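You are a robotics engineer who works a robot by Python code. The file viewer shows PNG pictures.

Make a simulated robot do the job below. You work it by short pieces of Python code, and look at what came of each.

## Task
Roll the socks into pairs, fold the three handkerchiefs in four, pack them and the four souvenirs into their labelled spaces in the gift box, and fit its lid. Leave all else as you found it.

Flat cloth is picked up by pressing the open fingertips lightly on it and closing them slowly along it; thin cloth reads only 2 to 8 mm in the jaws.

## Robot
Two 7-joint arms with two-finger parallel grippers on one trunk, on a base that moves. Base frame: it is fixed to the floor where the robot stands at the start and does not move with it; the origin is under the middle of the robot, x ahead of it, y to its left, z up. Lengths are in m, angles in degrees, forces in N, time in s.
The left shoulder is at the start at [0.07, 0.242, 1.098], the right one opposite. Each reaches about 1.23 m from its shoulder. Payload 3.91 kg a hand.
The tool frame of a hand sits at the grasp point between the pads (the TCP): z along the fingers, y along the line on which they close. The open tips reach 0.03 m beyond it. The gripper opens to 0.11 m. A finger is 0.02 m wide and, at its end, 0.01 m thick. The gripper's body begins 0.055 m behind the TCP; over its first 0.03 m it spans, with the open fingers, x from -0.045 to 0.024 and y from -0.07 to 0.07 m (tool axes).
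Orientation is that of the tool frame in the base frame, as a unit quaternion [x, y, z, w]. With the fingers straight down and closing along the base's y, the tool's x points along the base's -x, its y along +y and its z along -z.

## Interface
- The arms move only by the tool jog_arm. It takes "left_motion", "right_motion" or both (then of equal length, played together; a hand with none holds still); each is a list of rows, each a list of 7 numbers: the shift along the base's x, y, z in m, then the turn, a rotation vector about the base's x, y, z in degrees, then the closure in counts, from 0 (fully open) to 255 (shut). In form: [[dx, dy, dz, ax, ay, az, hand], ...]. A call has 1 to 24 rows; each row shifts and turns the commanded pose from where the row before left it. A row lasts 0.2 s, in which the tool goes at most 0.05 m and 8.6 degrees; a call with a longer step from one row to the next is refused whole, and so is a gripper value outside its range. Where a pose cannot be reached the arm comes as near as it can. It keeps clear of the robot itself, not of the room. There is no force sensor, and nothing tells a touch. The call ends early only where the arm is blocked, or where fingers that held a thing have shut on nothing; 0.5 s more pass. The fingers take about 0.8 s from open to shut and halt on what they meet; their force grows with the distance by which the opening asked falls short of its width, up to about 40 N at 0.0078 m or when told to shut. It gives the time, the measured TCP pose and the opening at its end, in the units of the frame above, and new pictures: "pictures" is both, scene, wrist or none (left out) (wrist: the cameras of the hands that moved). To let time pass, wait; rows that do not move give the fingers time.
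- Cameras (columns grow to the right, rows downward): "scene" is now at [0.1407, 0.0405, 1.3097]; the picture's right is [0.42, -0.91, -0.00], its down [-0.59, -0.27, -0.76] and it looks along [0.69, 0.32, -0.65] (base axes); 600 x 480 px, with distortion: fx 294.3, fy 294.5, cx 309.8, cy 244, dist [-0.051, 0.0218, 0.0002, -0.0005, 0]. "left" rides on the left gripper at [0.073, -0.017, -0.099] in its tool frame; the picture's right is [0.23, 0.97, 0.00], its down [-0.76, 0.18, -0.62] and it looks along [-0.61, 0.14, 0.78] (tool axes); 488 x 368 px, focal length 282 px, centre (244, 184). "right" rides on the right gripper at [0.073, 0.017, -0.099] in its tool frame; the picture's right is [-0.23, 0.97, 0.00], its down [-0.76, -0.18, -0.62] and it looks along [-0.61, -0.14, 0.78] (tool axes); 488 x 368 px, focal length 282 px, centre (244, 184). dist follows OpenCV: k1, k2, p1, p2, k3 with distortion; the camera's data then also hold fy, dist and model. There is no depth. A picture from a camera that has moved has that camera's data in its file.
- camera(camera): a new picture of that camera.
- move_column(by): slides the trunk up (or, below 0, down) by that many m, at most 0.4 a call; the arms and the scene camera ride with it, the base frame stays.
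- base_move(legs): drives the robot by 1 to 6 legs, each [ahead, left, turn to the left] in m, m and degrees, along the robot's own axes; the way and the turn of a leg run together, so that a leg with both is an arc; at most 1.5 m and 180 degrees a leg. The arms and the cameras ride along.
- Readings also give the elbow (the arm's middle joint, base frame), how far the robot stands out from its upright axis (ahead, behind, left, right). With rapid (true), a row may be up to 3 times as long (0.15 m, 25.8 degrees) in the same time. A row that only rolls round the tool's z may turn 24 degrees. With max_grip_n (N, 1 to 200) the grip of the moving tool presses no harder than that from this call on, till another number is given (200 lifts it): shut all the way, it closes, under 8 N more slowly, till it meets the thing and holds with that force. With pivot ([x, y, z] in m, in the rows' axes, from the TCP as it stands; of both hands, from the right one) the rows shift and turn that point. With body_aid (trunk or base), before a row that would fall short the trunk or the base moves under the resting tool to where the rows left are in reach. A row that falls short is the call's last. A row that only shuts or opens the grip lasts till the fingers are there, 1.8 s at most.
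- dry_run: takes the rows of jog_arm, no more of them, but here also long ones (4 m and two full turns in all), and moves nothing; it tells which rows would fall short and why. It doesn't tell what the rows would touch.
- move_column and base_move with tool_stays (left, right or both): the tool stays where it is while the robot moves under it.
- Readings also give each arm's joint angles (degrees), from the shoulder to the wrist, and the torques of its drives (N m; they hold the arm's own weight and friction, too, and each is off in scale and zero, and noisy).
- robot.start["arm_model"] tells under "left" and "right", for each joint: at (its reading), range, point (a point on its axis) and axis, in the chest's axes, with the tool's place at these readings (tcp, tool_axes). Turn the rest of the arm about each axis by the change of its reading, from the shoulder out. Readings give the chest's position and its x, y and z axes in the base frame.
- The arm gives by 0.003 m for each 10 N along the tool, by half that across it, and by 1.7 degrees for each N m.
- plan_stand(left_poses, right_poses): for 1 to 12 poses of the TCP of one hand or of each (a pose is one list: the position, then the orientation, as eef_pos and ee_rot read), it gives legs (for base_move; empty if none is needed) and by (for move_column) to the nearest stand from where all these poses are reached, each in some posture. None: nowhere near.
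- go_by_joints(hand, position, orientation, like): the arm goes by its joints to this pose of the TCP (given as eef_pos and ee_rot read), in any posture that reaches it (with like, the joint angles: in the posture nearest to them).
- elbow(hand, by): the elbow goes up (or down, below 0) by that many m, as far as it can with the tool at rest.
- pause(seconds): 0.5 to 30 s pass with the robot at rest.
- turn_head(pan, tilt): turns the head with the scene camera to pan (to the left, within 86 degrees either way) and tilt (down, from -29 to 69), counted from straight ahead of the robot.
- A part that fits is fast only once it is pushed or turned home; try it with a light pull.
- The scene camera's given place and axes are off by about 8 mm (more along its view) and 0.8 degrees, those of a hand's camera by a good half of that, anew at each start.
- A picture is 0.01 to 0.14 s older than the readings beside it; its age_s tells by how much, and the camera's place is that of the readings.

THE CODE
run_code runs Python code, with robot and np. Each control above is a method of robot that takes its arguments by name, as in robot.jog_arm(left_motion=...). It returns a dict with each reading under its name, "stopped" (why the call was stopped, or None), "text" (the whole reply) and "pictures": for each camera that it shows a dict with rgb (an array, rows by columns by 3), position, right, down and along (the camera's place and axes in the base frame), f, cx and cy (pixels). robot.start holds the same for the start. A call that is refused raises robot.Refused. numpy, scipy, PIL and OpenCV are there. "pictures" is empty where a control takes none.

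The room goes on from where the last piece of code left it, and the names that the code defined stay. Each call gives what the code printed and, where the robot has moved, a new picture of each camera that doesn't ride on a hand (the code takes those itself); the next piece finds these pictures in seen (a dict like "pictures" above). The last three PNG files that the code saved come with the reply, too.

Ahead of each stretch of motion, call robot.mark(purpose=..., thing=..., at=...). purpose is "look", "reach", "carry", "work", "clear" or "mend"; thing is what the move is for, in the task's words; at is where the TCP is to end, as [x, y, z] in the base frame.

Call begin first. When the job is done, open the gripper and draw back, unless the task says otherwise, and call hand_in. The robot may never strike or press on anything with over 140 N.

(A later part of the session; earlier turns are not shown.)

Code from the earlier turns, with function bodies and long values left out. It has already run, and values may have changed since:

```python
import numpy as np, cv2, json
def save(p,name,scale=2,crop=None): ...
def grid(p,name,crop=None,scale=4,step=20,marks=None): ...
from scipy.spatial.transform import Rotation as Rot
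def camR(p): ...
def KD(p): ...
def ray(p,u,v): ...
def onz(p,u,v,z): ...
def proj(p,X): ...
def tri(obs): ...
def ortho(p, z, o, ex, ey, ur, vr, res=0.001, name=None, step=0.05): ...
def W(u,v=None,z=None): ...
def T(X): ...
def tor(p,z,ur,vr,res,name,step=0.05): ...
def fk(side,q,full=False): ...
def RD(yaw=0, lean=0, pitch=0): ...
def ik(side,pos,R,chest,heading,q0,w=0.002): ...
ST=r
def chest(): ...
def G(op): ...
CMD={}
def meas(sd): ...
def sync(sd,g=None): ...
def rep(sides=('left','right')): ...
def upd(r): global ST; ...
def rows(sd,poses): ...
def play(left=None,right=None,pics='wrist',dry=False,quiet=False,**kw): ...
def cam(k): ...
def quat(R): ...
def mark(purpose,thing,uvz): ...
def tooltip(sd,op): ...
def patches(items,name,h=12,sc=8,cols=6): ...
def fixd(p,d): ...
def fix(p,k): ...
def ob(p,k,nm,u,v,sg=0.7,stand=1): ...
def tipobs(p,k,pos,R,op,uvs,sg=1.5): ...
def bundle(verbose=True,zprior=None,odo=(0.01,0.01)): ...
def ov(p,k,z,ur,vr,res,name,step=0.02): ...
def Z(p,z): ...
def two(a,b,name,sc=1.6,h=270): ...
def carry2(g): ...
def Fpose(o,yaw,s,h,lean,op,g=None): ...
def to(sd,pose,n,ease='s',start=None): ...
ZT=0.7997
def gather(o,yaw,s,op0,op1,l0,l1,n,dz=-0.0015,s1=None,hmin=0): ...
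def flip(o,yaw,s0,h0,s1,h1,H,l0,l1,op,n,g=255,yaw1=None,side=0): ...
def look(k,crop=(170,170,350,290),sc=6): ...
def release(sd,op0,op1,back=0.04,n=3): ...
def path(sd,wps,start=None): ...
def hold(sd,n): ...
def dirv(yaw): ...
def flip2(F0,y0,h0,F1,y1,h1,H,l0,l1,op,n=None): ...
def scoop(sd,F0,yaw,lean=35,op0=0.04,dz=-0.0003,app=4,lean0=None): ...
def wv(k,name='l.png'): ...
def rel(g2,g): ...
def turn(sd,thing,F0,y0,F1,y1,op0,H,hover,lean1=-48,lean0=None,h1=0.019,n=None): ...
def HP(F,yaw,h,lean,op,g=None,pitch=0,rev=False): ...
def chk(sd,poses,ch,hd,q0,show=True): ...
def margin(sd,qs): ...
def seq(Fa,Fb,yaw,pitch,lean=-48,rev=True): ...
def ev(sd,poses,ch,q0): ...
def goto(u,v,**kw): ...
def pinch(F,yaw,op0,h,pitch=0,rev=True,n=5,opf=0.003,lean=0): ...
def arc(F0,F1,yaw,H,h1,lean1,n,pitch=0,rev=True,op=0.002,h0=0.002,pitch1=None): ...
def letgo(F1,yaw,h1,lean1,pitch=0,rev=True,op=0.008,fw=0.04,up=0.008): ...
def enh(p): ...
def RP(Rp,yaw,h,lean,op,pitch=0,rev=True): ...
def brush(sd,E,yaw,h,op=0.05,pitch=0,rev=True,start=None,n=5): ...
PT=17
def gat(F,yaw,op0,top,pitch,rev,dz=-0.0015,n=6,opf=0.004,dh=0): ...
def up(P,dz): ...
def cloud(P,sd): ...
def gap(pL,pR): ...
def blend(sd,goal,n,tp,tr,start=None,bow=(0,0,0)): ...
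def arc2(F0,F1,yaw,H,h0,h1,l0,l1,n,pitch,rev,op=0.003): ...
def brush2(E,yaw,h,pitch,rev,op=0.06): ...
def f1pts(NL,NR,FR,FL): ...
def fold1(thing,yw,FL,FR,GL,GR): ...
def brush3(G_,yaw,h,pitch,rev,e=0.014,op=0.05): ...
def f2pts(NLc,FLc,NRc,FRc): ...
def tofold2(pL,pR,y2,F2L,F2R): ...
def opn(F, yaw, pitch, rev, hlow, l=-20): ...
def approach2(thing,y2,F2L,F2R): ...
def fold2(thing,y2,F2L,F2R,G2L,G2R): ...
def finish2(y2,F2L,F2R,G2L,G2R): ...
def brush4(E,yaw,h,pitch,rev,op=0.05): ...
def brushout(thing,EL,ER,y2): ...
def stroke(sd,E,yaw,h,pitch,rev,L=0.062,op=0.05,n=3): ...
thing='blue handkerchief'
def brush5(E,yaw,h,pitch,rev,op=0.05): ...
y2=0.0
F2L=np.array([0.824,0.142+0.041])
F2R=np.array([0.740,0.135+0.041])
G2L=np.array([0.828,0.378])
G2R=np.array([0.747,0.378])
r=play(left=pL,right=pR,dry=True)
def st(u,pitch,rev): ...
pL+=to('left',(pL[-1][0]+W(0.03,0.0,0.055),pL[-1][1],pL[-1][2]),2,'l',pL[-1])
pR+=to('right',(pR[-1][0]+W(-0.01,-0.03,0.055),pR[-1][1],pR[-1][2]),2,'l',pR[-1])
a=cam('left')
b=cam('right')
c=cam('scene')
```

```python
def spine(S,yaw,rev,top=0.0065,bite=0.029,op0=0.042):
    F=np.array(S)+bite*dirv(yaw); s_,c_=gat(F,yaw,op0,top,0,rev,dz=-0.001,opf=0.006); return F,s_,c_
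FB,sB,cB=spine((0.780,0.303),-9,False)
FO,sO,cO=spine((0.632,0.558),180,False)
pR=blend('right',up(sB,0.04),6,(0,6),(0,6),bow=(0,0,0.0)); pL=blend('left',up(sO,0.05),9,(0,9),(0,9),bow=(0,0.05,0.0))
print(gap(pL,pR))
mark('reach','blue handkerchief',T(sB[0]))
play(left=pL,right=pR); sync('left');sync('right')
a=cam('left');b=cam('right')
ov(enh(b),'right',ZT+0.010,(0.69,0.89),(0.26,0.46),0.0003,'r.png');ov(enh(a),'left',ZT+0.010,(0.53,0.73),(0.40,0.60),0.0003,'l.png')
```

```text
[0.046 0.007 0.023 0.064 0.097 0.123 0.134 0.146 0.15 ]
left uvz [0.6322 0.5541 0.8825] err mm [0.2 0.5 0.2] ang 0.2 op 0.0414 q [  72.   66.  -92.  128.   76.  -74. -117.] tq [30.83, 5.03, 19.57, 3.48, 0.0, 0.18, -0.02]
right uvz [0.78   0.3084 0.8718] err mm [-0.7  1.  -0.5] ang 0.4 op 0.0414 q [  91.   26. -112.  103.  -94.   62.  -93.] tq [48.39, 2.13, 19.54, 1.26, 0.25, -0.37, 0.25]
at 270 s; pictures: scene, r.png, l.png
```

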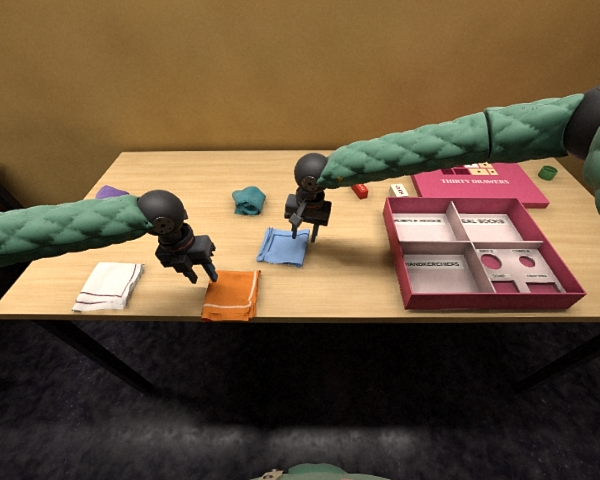

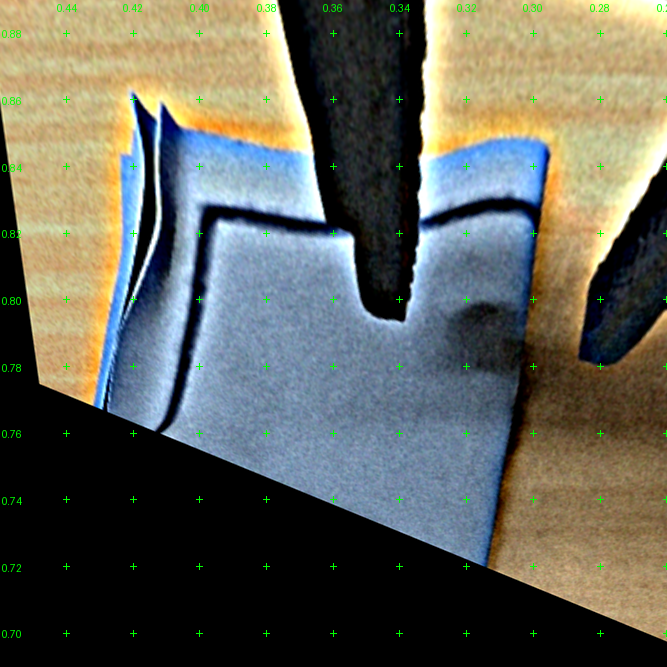

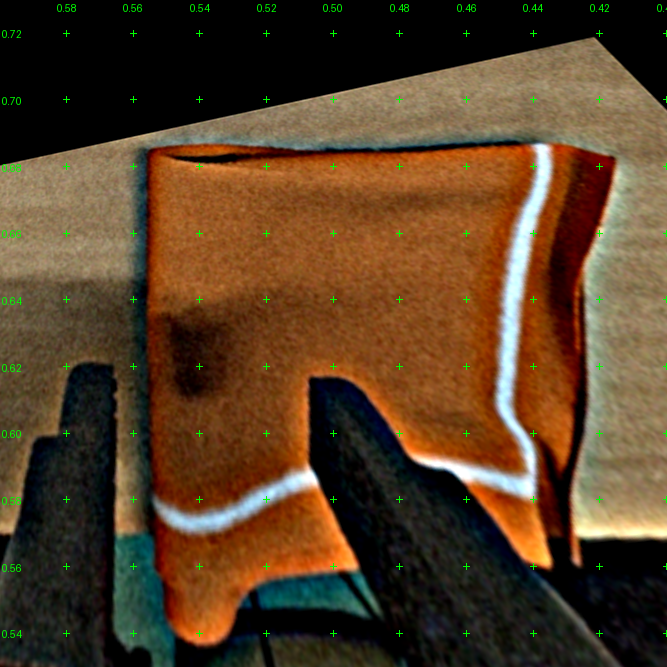

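```python
play(right=to('right',sB,3,'o'),pics=None)
mark('carry','blue handkerchief',(0.667,-0.08,0.84))
play(right=cB+[cB[-1]]*2); wv('right','r.png')
if ST['right_opening']>0.003:
    pa=to('right',HP(FB+[0,0.01],-7,0.06,8,0.006,255),3,'i'); pa+=to('right',HP(FB+[-0.03,-0.03],-4,0.2,0,0.006,255),4,'o',pa[-1])
    play(right=pa)
b,c=look('right',(220,120,420,300),5)
```

```text
right uvz [0.7817 0.3068 0.8336] err mm [ 1.  -0.5  1.3] ang 0.4 op 0.0414 q [  89.   25. -112.  101.  -96.   60.  -93.] tq [48.1, 1.7, 18.39, 1.52, 0.43, -0.37, 0.34]
right uvz [0.7837 0.3204 0.8354] err mm [0.9 0.  2.3] ang 0.2 op 0.0029 q [  86.   27. -110.  102.  -97.   53.  -94.] tq [44.29, 3.85, 16.86, 2.72, 0.41, -0.32, 0.23]
at 273 s; pictures: scene, r.png, a.png, b.png
```

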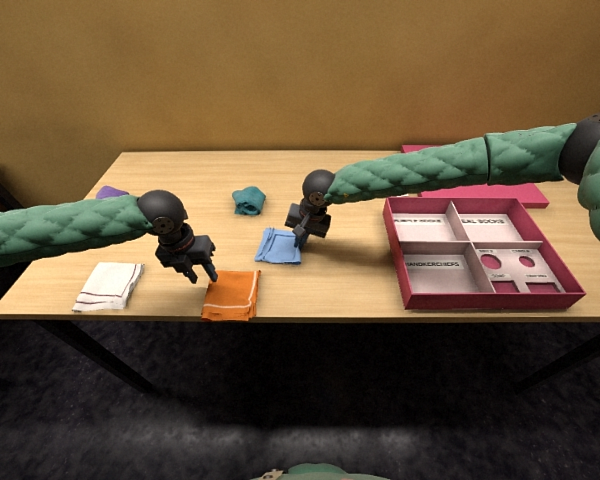

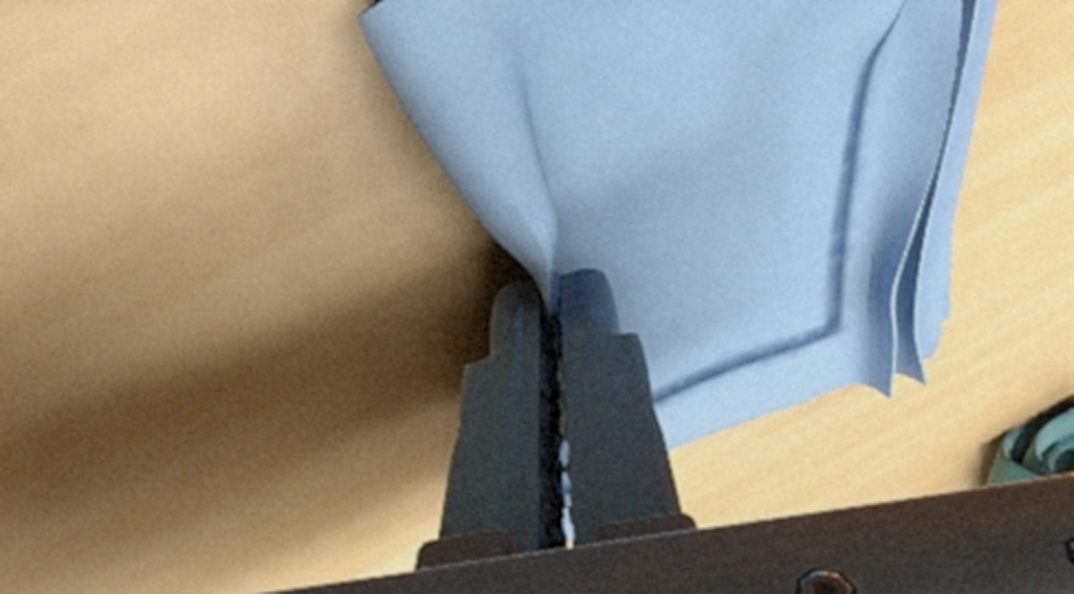

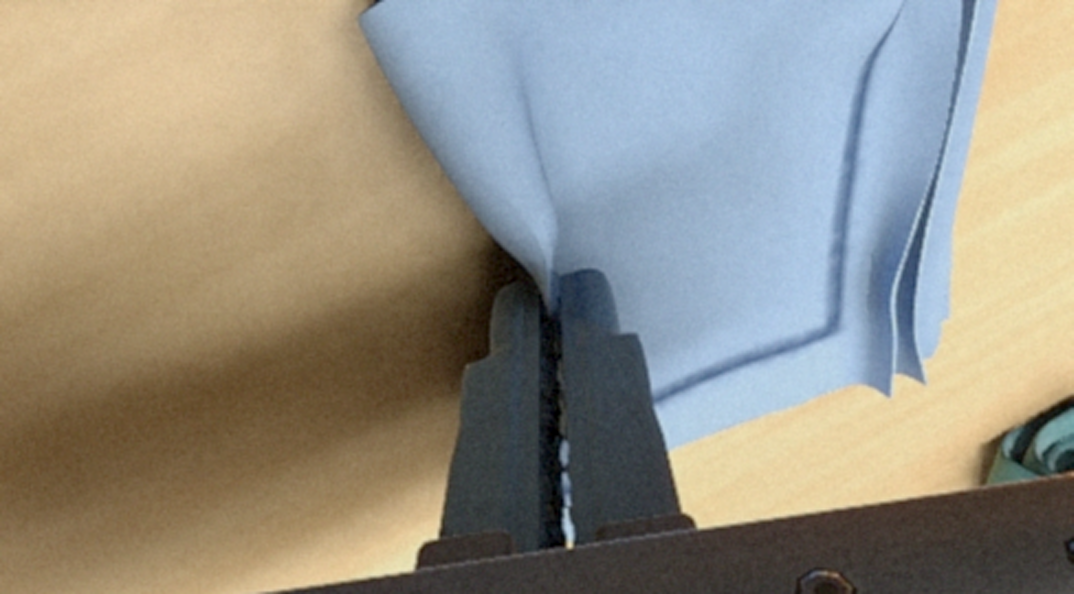

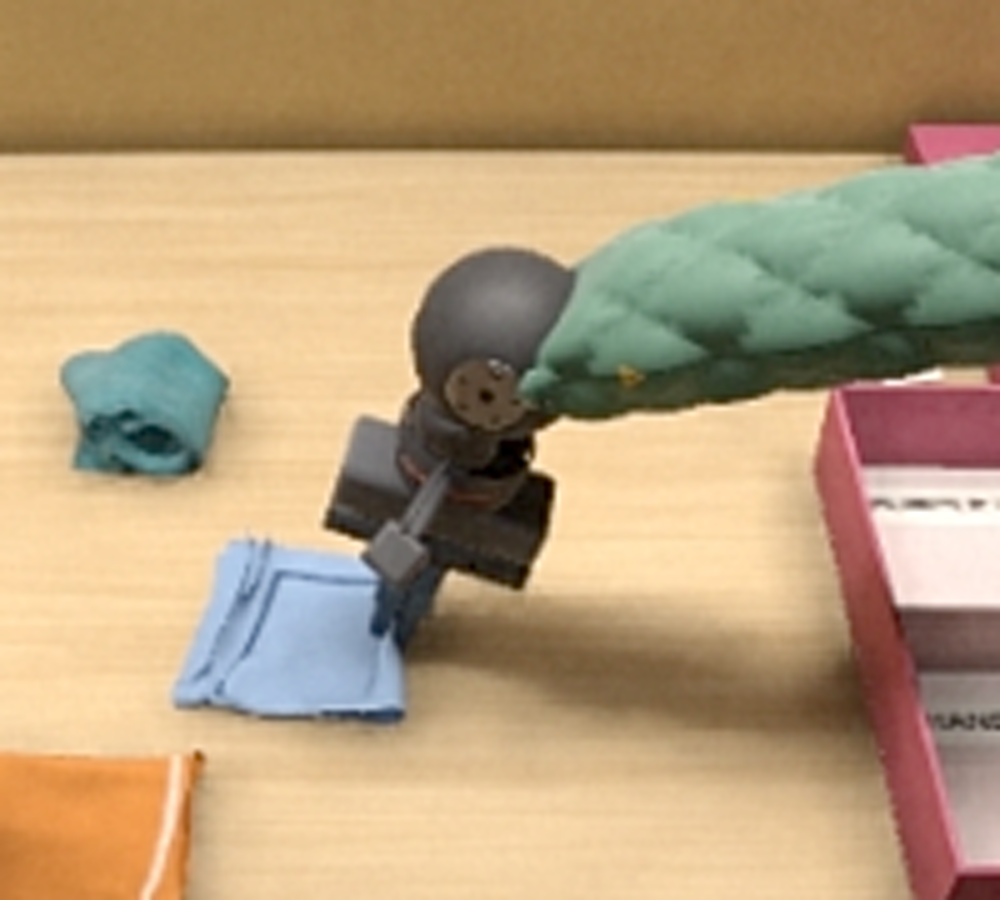

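```python
pa=to('right',HP(FB+[0,0.01],-7,0.06,8,0.006,255),3,'i'); pa+=to('right',HP(FB+[-0.02,-0.01],-4,0.17,0,0.006,255),4,'o',pa[-1])
play(right=pa)
b,c=look('right',(220,120,420,300),5)
```

```text
right uvz [0.7651 0.3185 1.0004] err mm [ 0.8 -0.1  0.7] ang 0.3 op 0.0028 q [ 101.   24. -108.  106.  -85.   74.  -96.] tq [46.97, 1.99, 18.41, -1.27, 0.33, -0.26, 0.29]
at 275 s; pictures: scene, a.png, b.png
```

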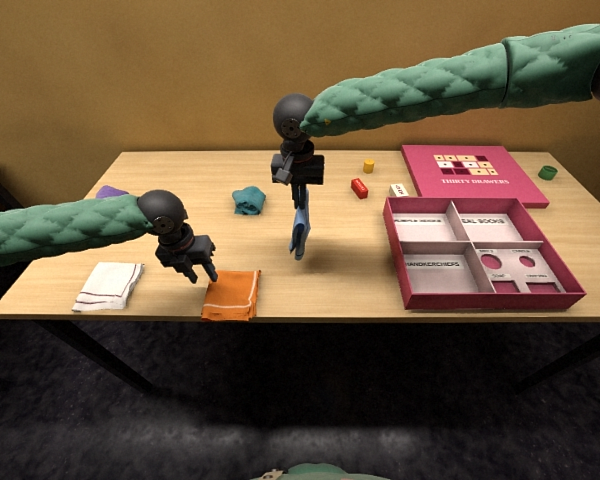

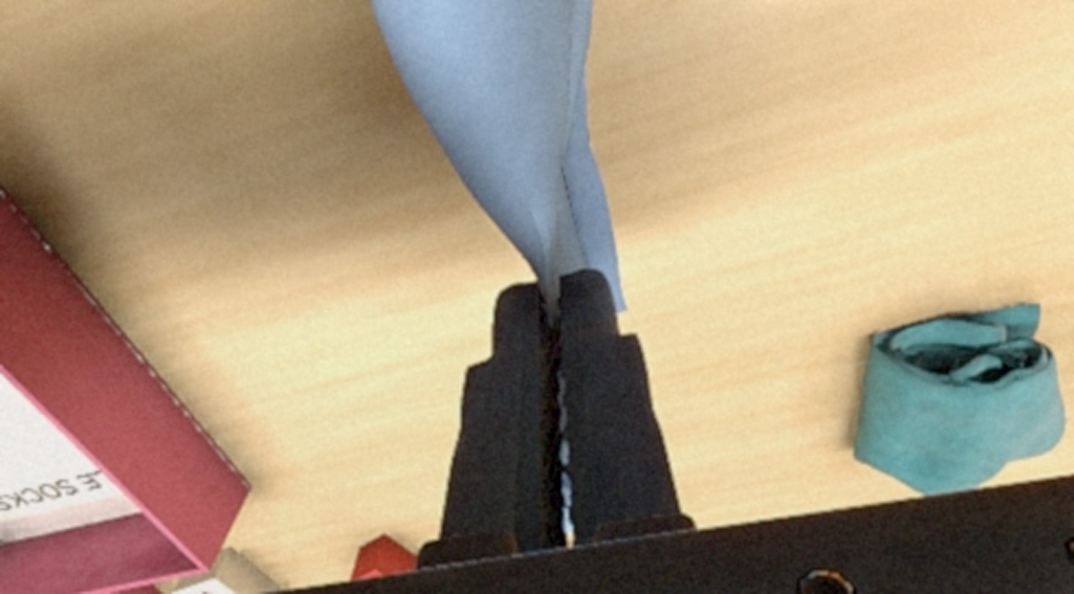

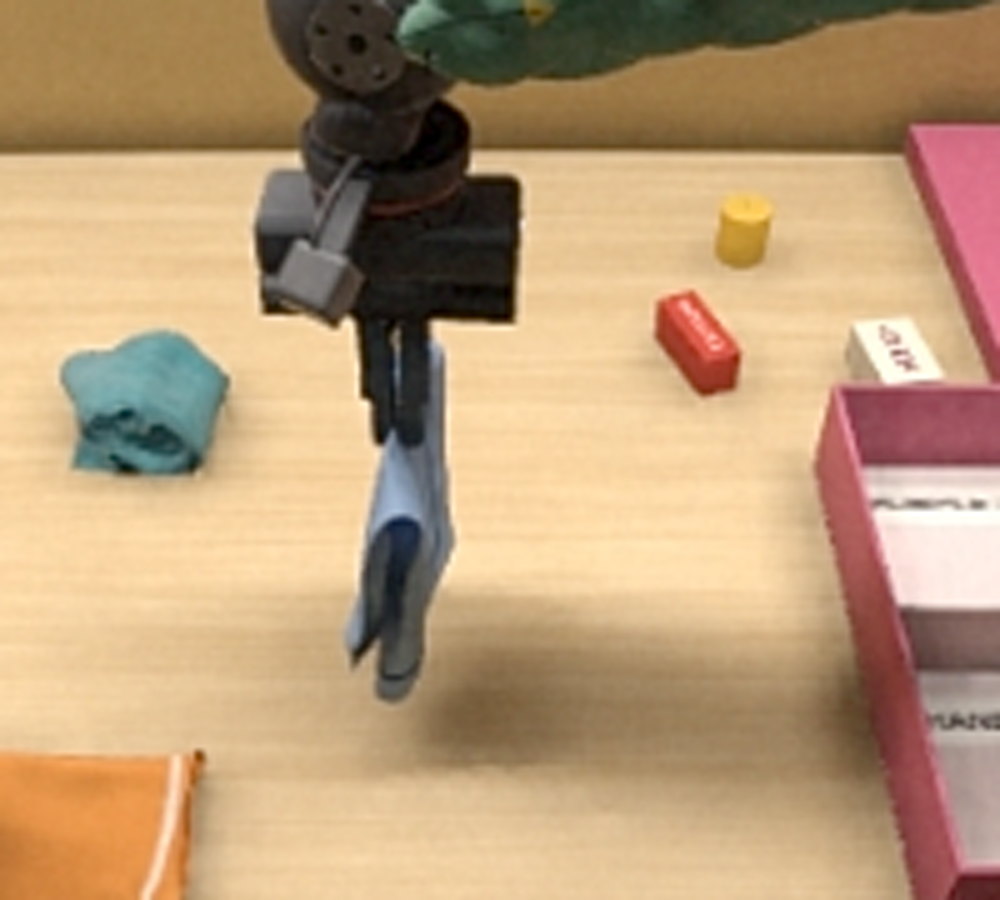

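```python
def onu(p,u_,v_,U):
    o,d=ray(p,u_,v_); o=T(o);d=T(d); return o+d*(U-o[0])/d[0]
fc=fix(c,'scene'); print(onu(fc,299,259.5,0.70),onu(fc,290.5,252.5,0.70),onu(fc,300,224,0.70))
def via(sd,pts,R=None,g=None,speed=0.04,start=None):
    """smooth path of the TCP through table-frame points; R (optional) is reached at the last point"""
    from scipy.interpolate import PchipInterpolator
    p0,R0,g0=start or CMD[sd]; P=np.array([T(p0)]+[np.array(p,float) for p in pts])
    d=np.r_[0,np.cumsum(np.linalg.norm(np.diff(P,axis=0),axis=1))]; f=PchipInterpolator(d,P)
    dd=np.linspace(0,d[-1],400); Q=f(dd); L=np.r_[0,np.cumsum(np.linalg.norm(np.diff(Q,axis=0),axis=1))]
    rv=Rot.from_matrix((R0 if R is None else R)@R0.T).as_rotvec()
    n=int(max(np.ceil(L[-1]/speed*1.15),np.ceil(np.degrees(np.linalg.norm(rv))/8.3*1.15),2)); out=[]
    for i in range(1,n+1):
        t=i/n; t=0.7*t+0.3*t*t*(3-2*t)
        out.append((W(f(np.interp(t*L[-1],L,dd))),Rot.from_rotvec(rv*t).as_matrix()@R0,int(round(g0 if g is None else g0+(g-g0)*i/n))))
    return out
pa=via('right',[(0.71,0.16,1.045),(0.667,0.05,1.045),(0.667,0.022,0.985)],RD(0),speed=0.045)
play(right=pa)
b,c=look('right',(330,130,530,320),5)
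```

```text
[0.7    0.321  0.8444] [0.7    0.3416 0.8726] [0.7    0.3145 0.9726]
right uvz [0.6676 0.0219 0.9853] err mm [ 0.6 -0.1  0.3] ang 0.5 op 0.0028 q [ 104.   59. -114.  127.  -92.   75. -113.] tq [32.14, -3.75, 18.31, 1.2, 0.24, -0.23, 0.26]
at 280 s; pictures: scene, a.png, b.png
```

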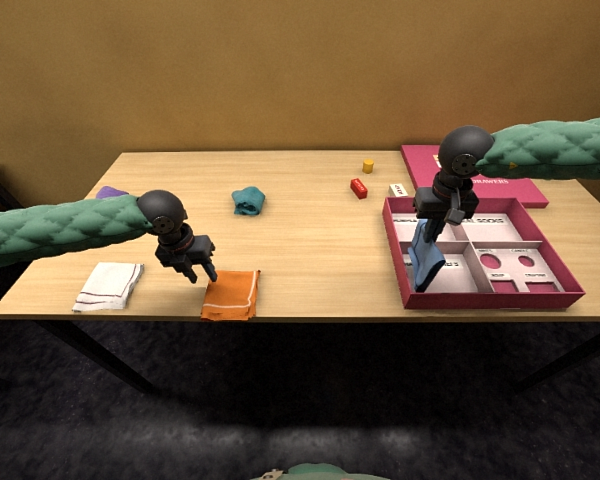

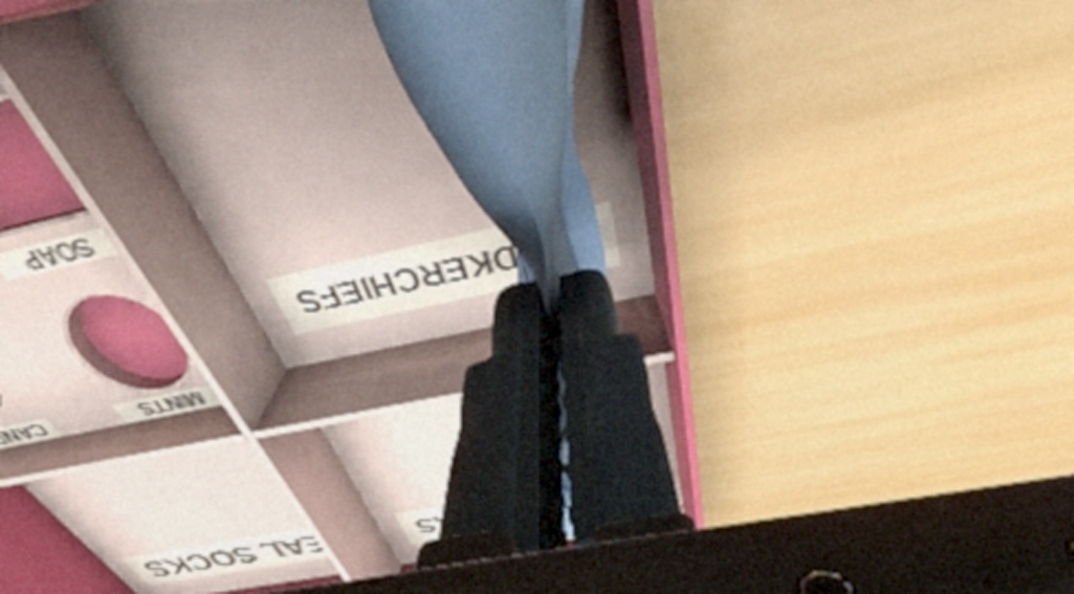

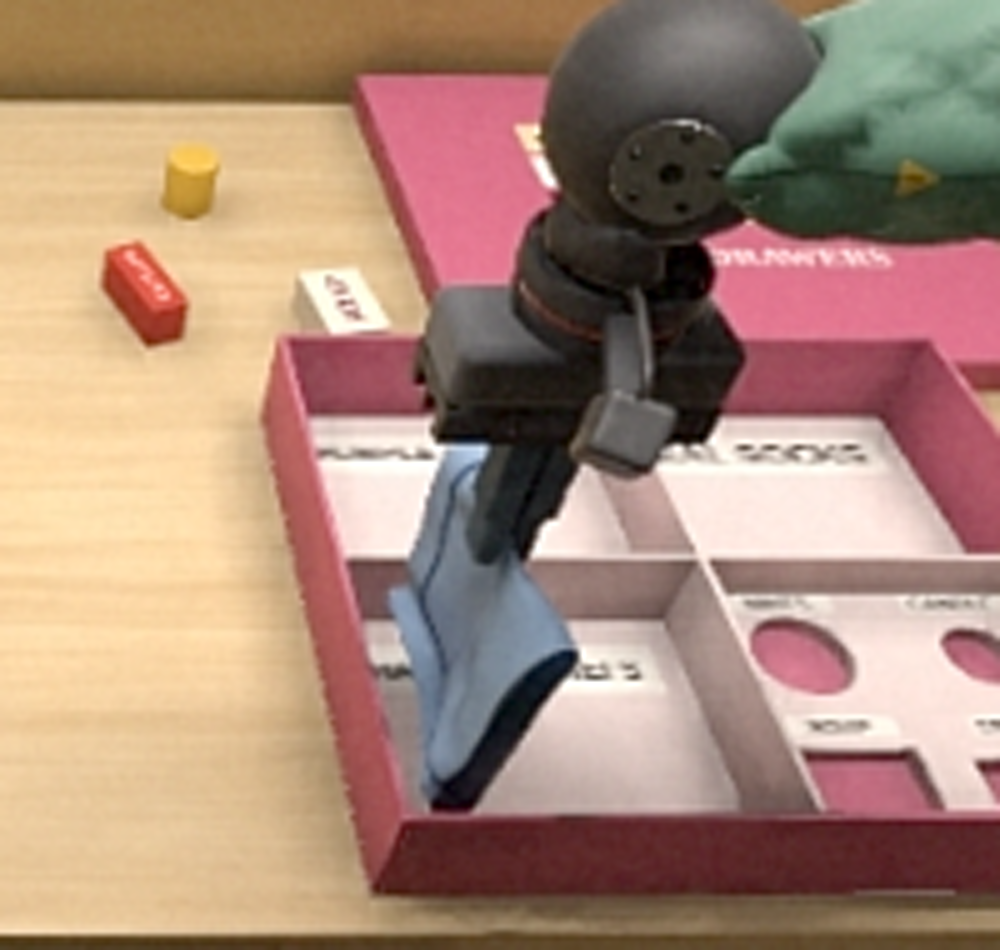

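```python
pa=via('right',[(0.667,0.008,0.962),(0.667,-0.045,0.908),(0.667,-0.102,0.848)],speed=0.022)
play(right=pa); wv('right','r.png')
mark('clear','blue handkerchief',(0.667,-0.11,0.95))
pa=path('right',[((0.667,-0.106,0.848),None,G(0.02),2),((0.667,-0.112,0.875),None,None,2),((0.667,-0.10,0.95),None,None,3,'o')])
play(right=pa)
b,c=look('right',(370,170,530,320),6)
```

```text
right uvz [ 0.668  -0.1022  0.8479] err mm [ 1.  -0.2 -0.1] ang 0.5 op 0.0028 q [  96.   68. -122.  120. -102.   66. -125.] tq [29.79, -2.16, 17.71, 4.21, 0.23, 0.01, 0.21]
right uvz [ 0.6684 -0.1006  0.9503] err mm [ 1.4 -0.6  0.3] ang 0.4 op 0.0197 q [ 104.   70. -119.  124.  -95.   74. -126.] tq [27.77, -6.57, 17.95, 2.28, 0.4, -0.28, 0.25]
at 285 s; pictures: scene, r.png, a.png, b.png
```

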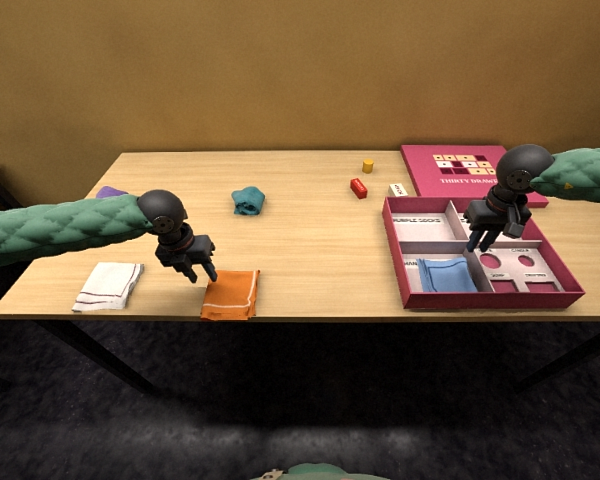

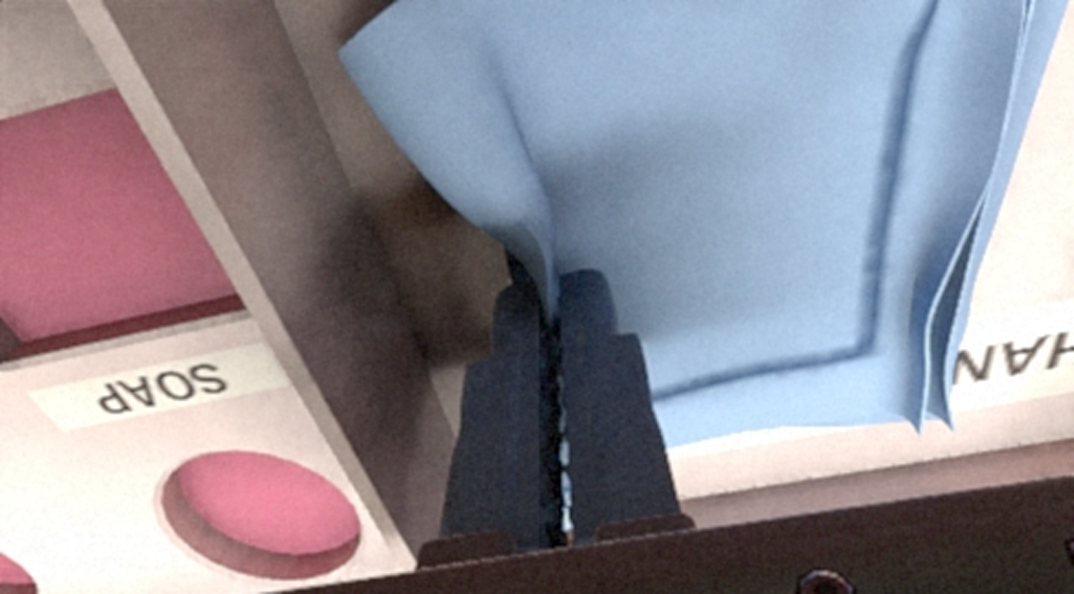

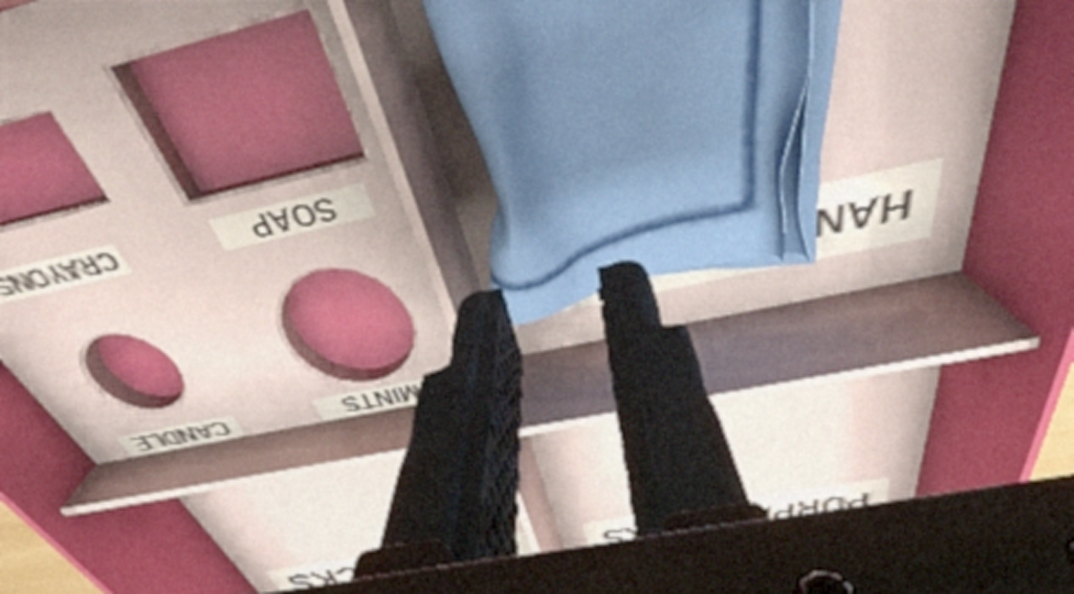

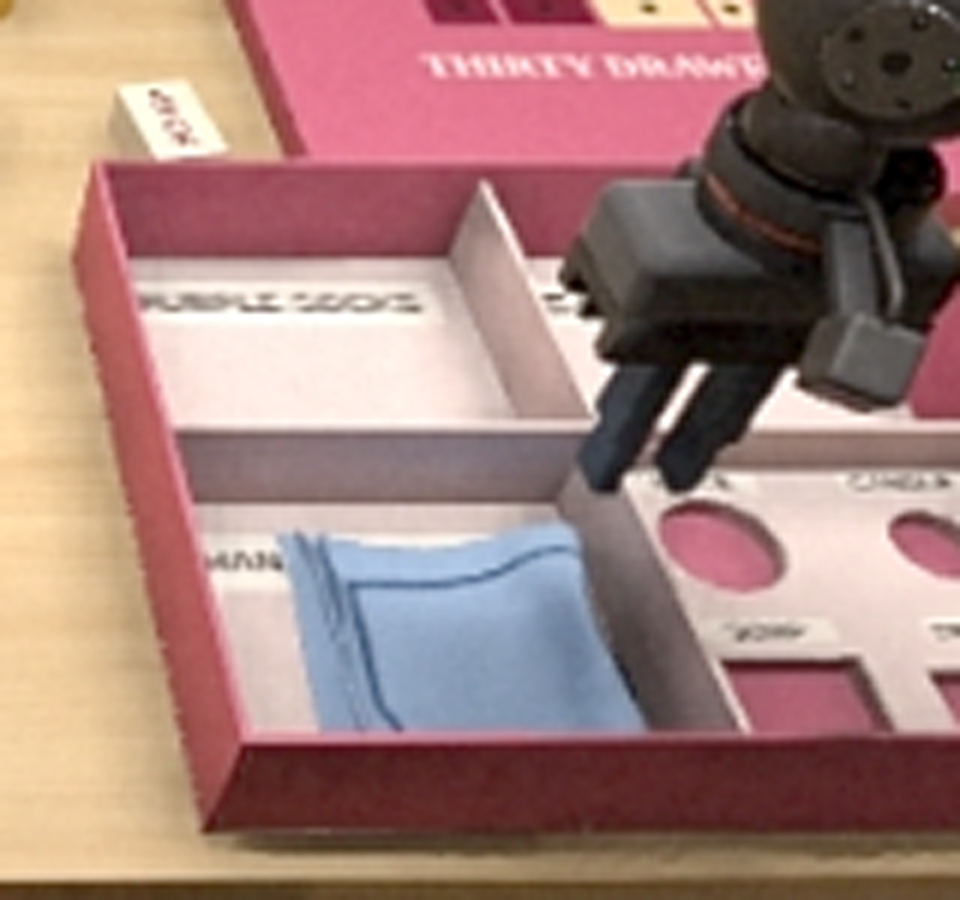

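```python
RH1=b
FO,sO,cO=spine((0.625,0.557),180,False)
mark('reach','orange handkerchief',T(sO[0]))
pL=to('left',sO,4,'o')+cO+[cO[-1]]*2
play(left=pL,right=path('right',[((0.70,-0.33,0.97),None,None,8,'s')]))
RH2=cam('right'); w1=cam('left')
if ST['left_opening']>0.002:
    mark('carry','orange handkerchief',(0.667,0.025,0.86))
    pa=to('left',HP(FO+[0.003,-0.01],180,0.06,8,0.006,255),3,'i'); pa+=to('left',HP(FO+[0.02,-0.06],180,0.2,0,0.006,255),4,'o',pa[-1])
    play(left=pa)
two(w1,cam('left'),'a.png'); c=cam('scene'); grid(c,'b.png',(150,130,350,330),5,0)
```

```text
left uvz [0.6246 0.5387 0.833 ] err mm [-0.4 -0.7 -0.1] ang 0.1 op 0.0031 q [  67.   67.  -92.  126.   77.  -62. -121.] tq [30.2, 6.24, 19.03, 3.73, 0.07, 0.14, -0.08]
right uvz [ 0.7002 -0.3299  0.9702] err mm [0.2 0.1 0.2] ang 0.4 op 0.0197 q [ 107.   83. -118.  108.  -92.   79. -155.] tq [22.52, -11.15, 20.02, 0.88, 0.45, -0.17, 0.26]
left uvz [0.6449 0.4715 1.0297] err mm [-0.1  0.5  0. ] ang 0.3 op 0.0029 q [  84.   56.  -87.  130.   86.  -91. -105.] tq [36.45, 0.36, 20.61, 0.55, 0.0, 0.07, -0.1]
at 292 s; pictures: scene, a.png, b.png
```

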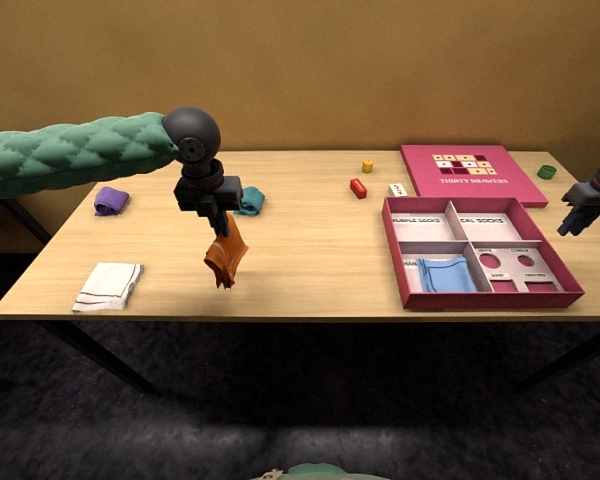

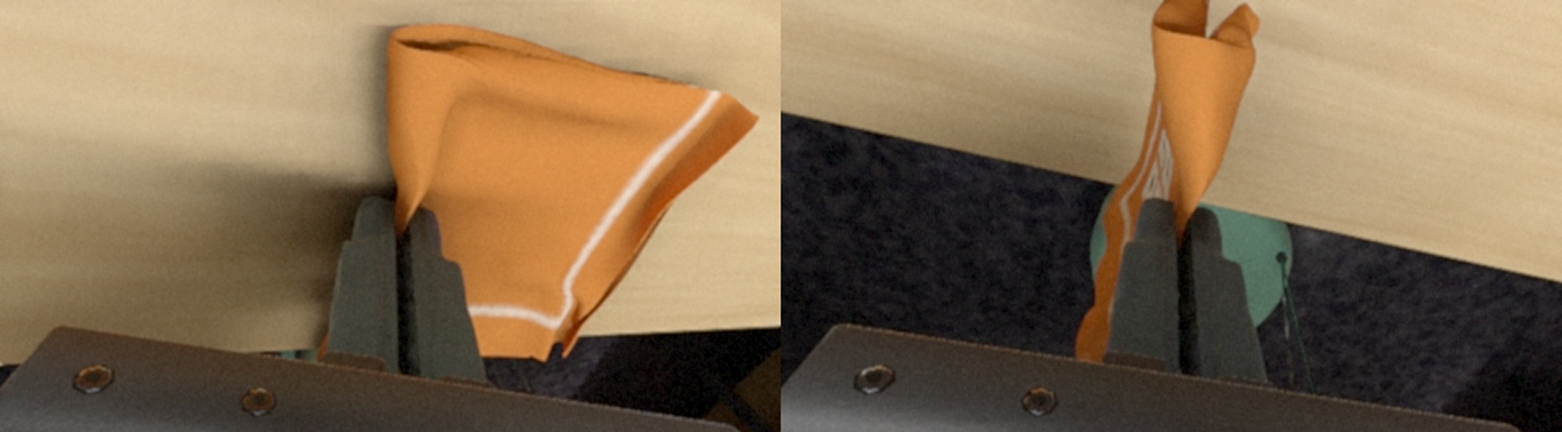

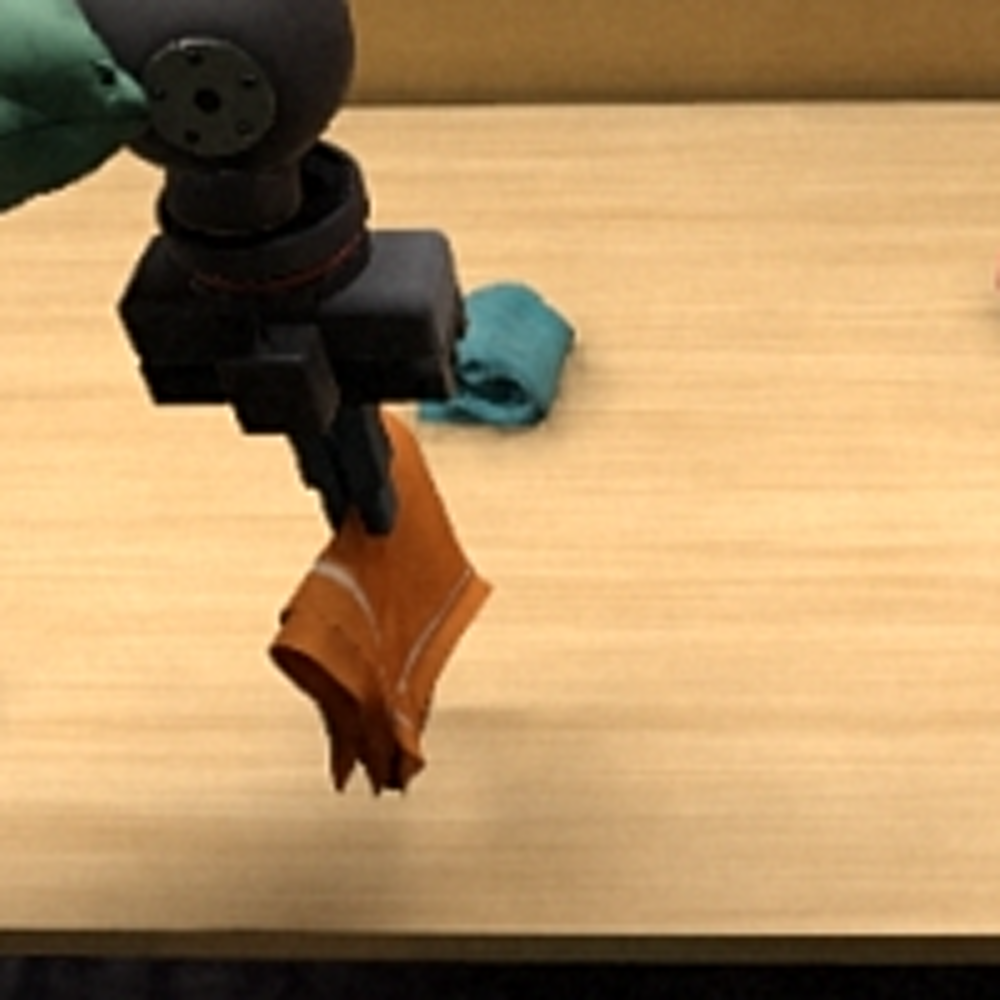

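```python
pa=via('left',[(0.665,0.2,1.05),(0.672,-0.06,1.045),(0.672,-0.092,1.0)],RD(180),speed=0.048)
r=play(left=pa,dry=True)
if 'every row' in r['text']:
    play(left=pa)
    b,c=look('left',(370,150,530,320),6)
```

```text
every row is in reach
left uvz [ 0.6719 -0.0921  1.0005] err mm [-0.1 -0.1  0.5] ang 0.3 op 0.0029 q [ 85.  -7. -90.  87.  84. -90. -86.] tq [49.1, -2.45, 23.5, 0.83, 0.03, -0.02, -0.06]
at 297 s; pictures: scene, a.png, b.png
```

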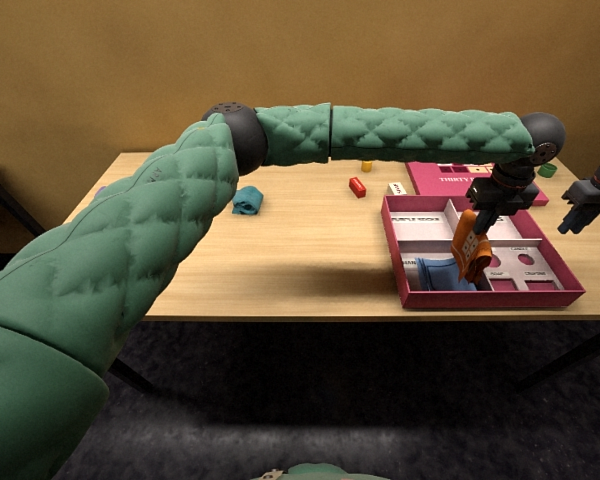

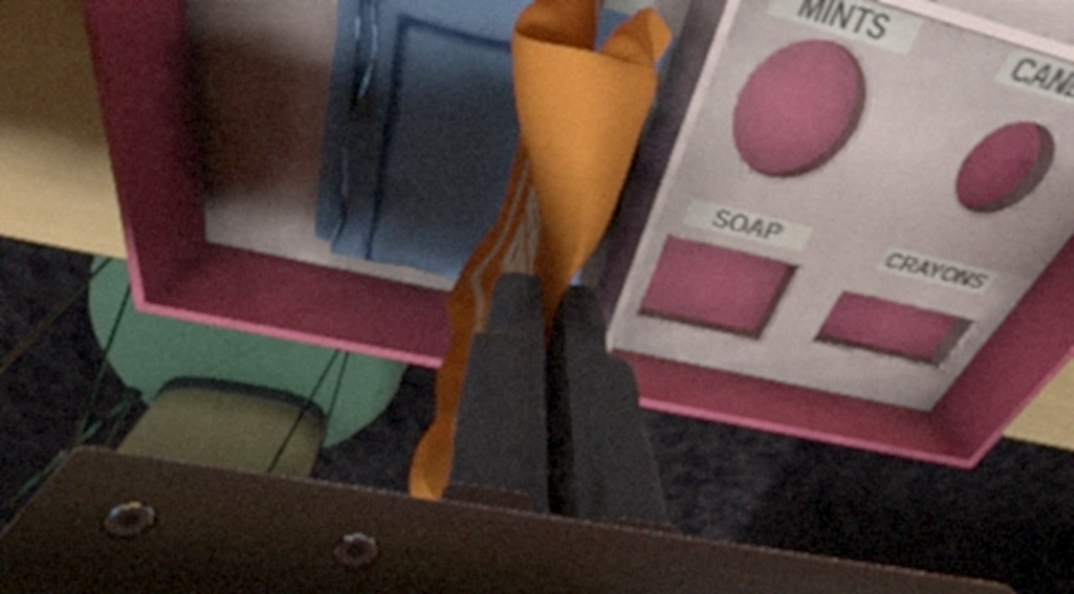

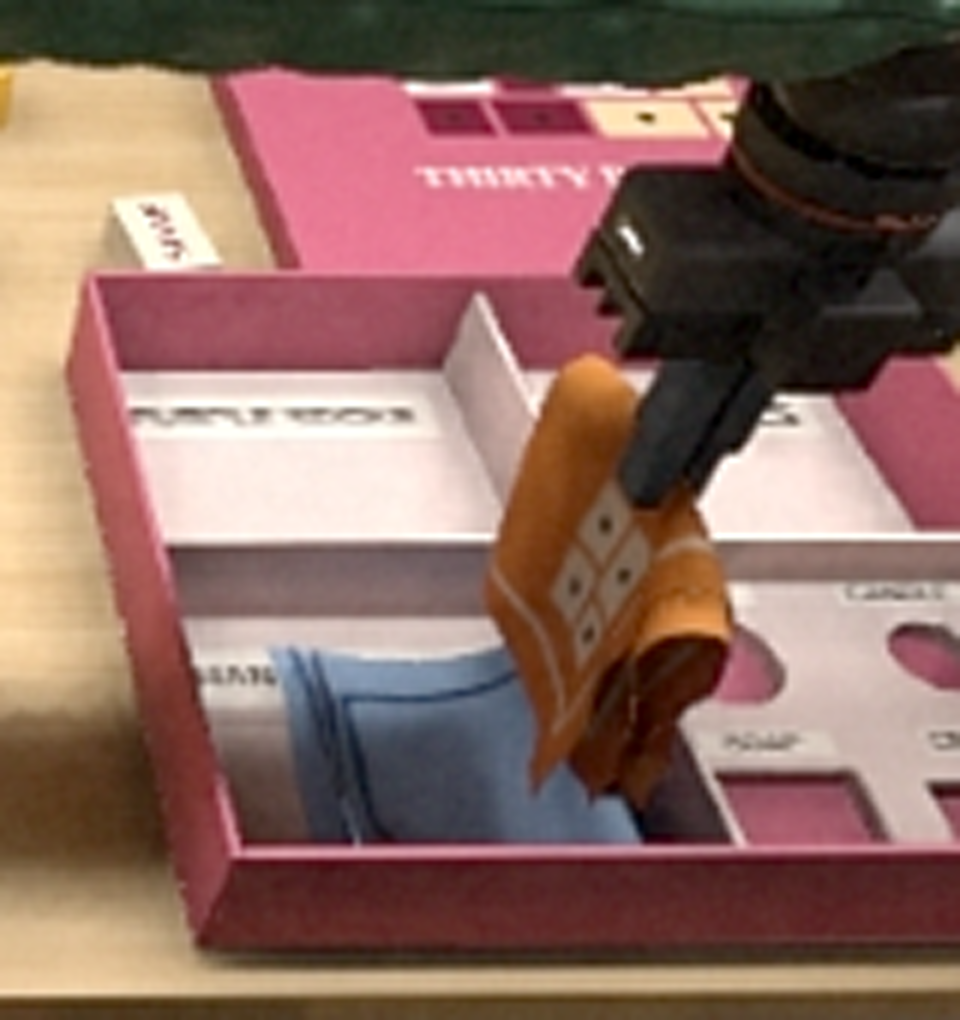

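```python
LH1=b
fc=fix(c,'scene'); print(onu(fc,459,282,0.605),onu(fc,476,284.5,0.605),onu(fc,451,249,0.735))
X,e=tri([(fc,459,282),(fix(b,'left'),205,133)]); print(T(X),e)
```

```text
[ 0.605  -0.0626  0.8704] [ 0.605  -0.1074  0.8592] [ 0.735  -0.0964  0.8374]
[ 0.6111 -0.0684  0.8613] [0.0004, 0.0004]
at 297 s; pictures: none, as the robot has not moved
```

```python
pa=via('left',[(0.672,-0.092,0.98),(0.672,-0.078,0.955),(0.672,-0.048,0.936),(0.672,0.026,0.862)],speed=0.02)
play(left=pa); wv('left','r.png')
mark('clear','orange handkerchief',(0.672,0.03,0.95))
pa=path('left',[((0.672,0.029,0.862),None,G(0.018),2),((0.672,0.032,0.89),None,None,2),((0.672,0.03,0.95),None,None,2,'o')])
play(left=pa)
b,c=look('left',(370,170,530,320),6)
```

```text
left uvz [0.6714 0.0265 0.8623] err mm [-0.6  0.5  0.3] ang 0.4 op 0.0029 q [ 78.   5. -98.  97.  76. -83. -86.] tq [48.78, -4.11, 23.18, 2.46, 0.07, 0.01, -0.09]
left uvz [0.6715 0.0298 0.9504] err mm [-0.5 -0.2  0.4] ang 0.3 op 0.0181 q [ 83.   6. -93. 100.  81. -87. -85.] tq [49.44, -2.87, 23.58, 1.59, 0.05, -0.01, -0.09]
at 302 s; pictures: scene, r.png, a.png, b.png
```

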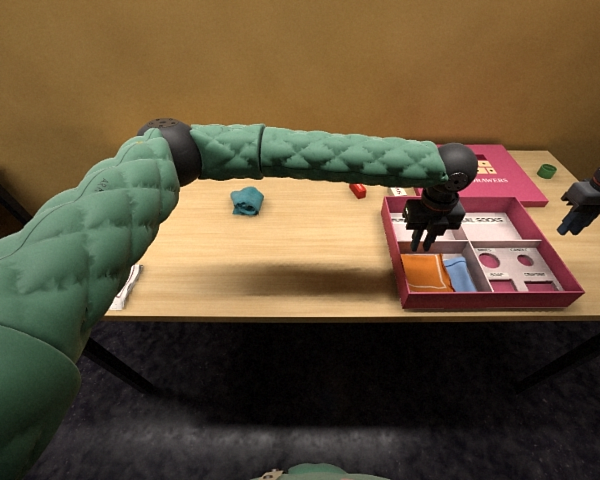

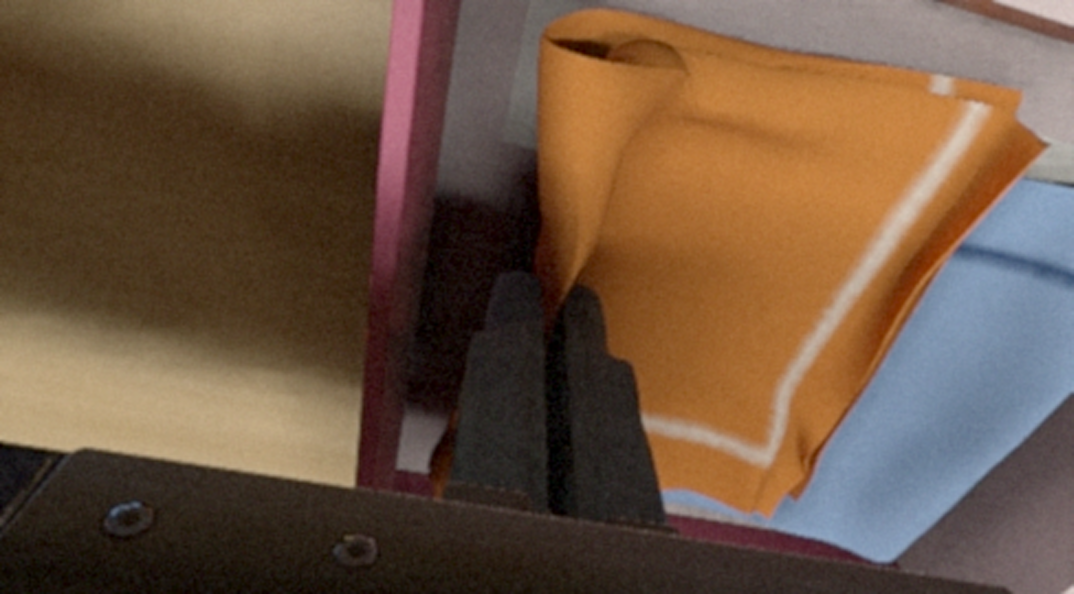

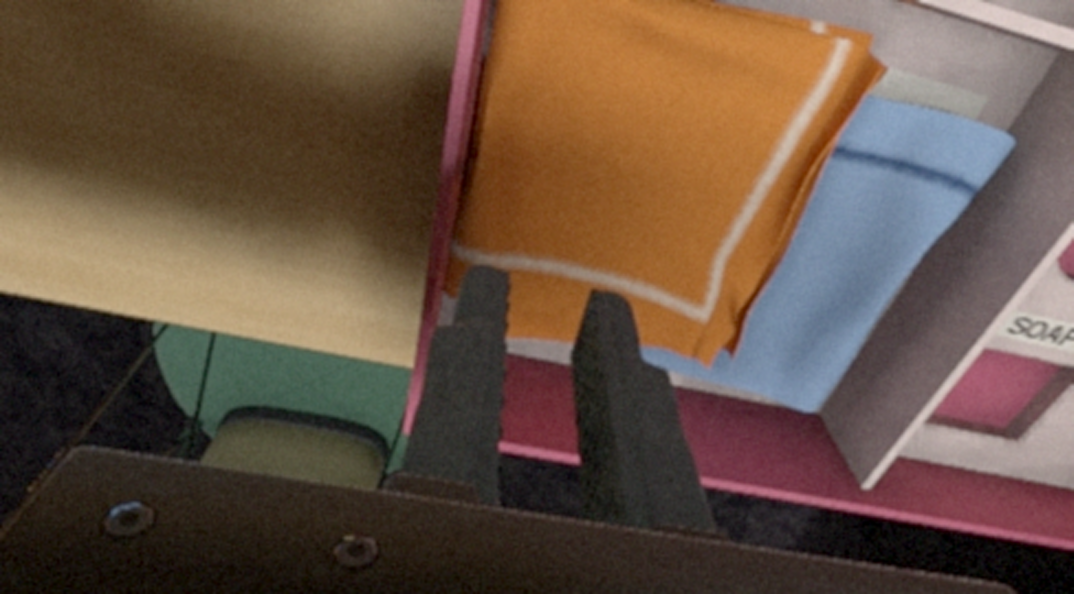

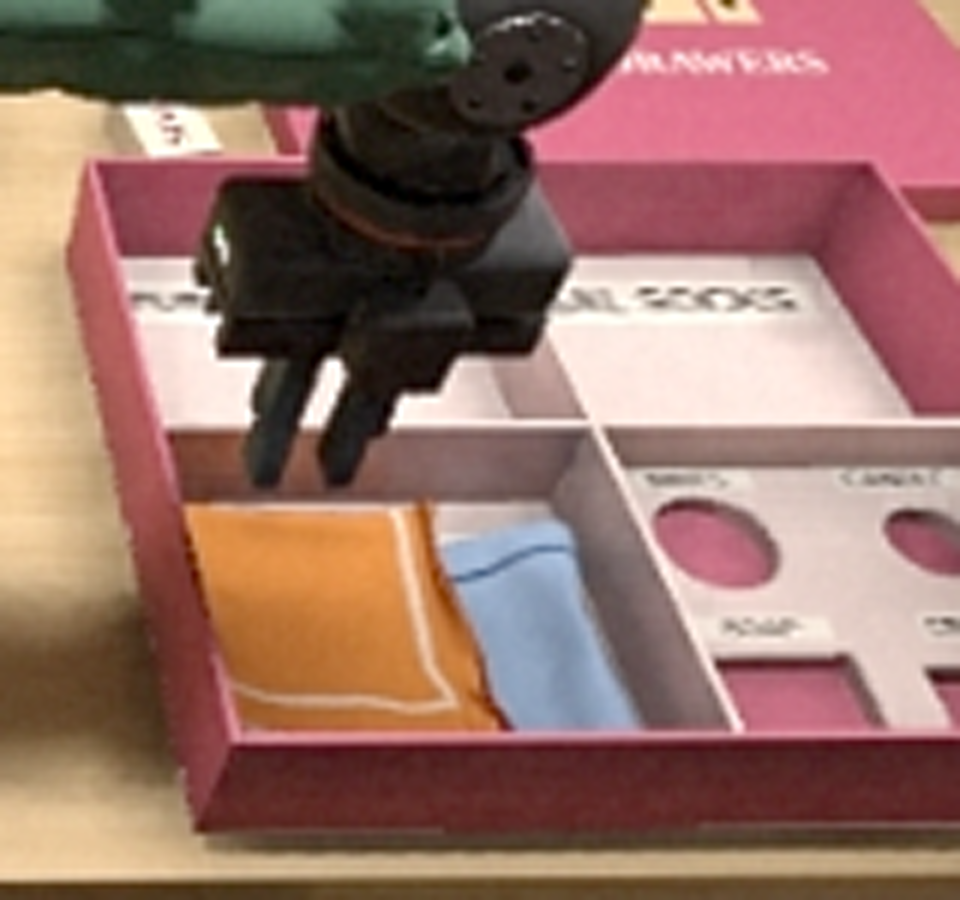

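```python
FW,sW,cW=spine((0.648,0.887),180,False)
mark('reach','white handkerchief',T(sW[0]))
pa=via('left',[(0.665,0.45,0.95),(0.65,0.80,0.92),T(up(sW,0.045)[0])],sW[1],sW[2],speed=0.048)
play(left=pa); sync('left')
a=cam('left'); ov(enh(a),'left',ZT+0.008,(0.53,0.75),(0.72,0.93),0.0003,'l.png')
```

```text
left uvz [0.6483 0.8821 0.8776] err mm [ 0.3 -0.5  0.3] ang 0.4 op 0.042 q [  75.   87.  -94.  109.   89.  -69. -159.] tq [21.04, 6.45, 22.27, 0.59, -0.01, 0.03, -0.05]
at 307 s; pictures: scene, l.png
```

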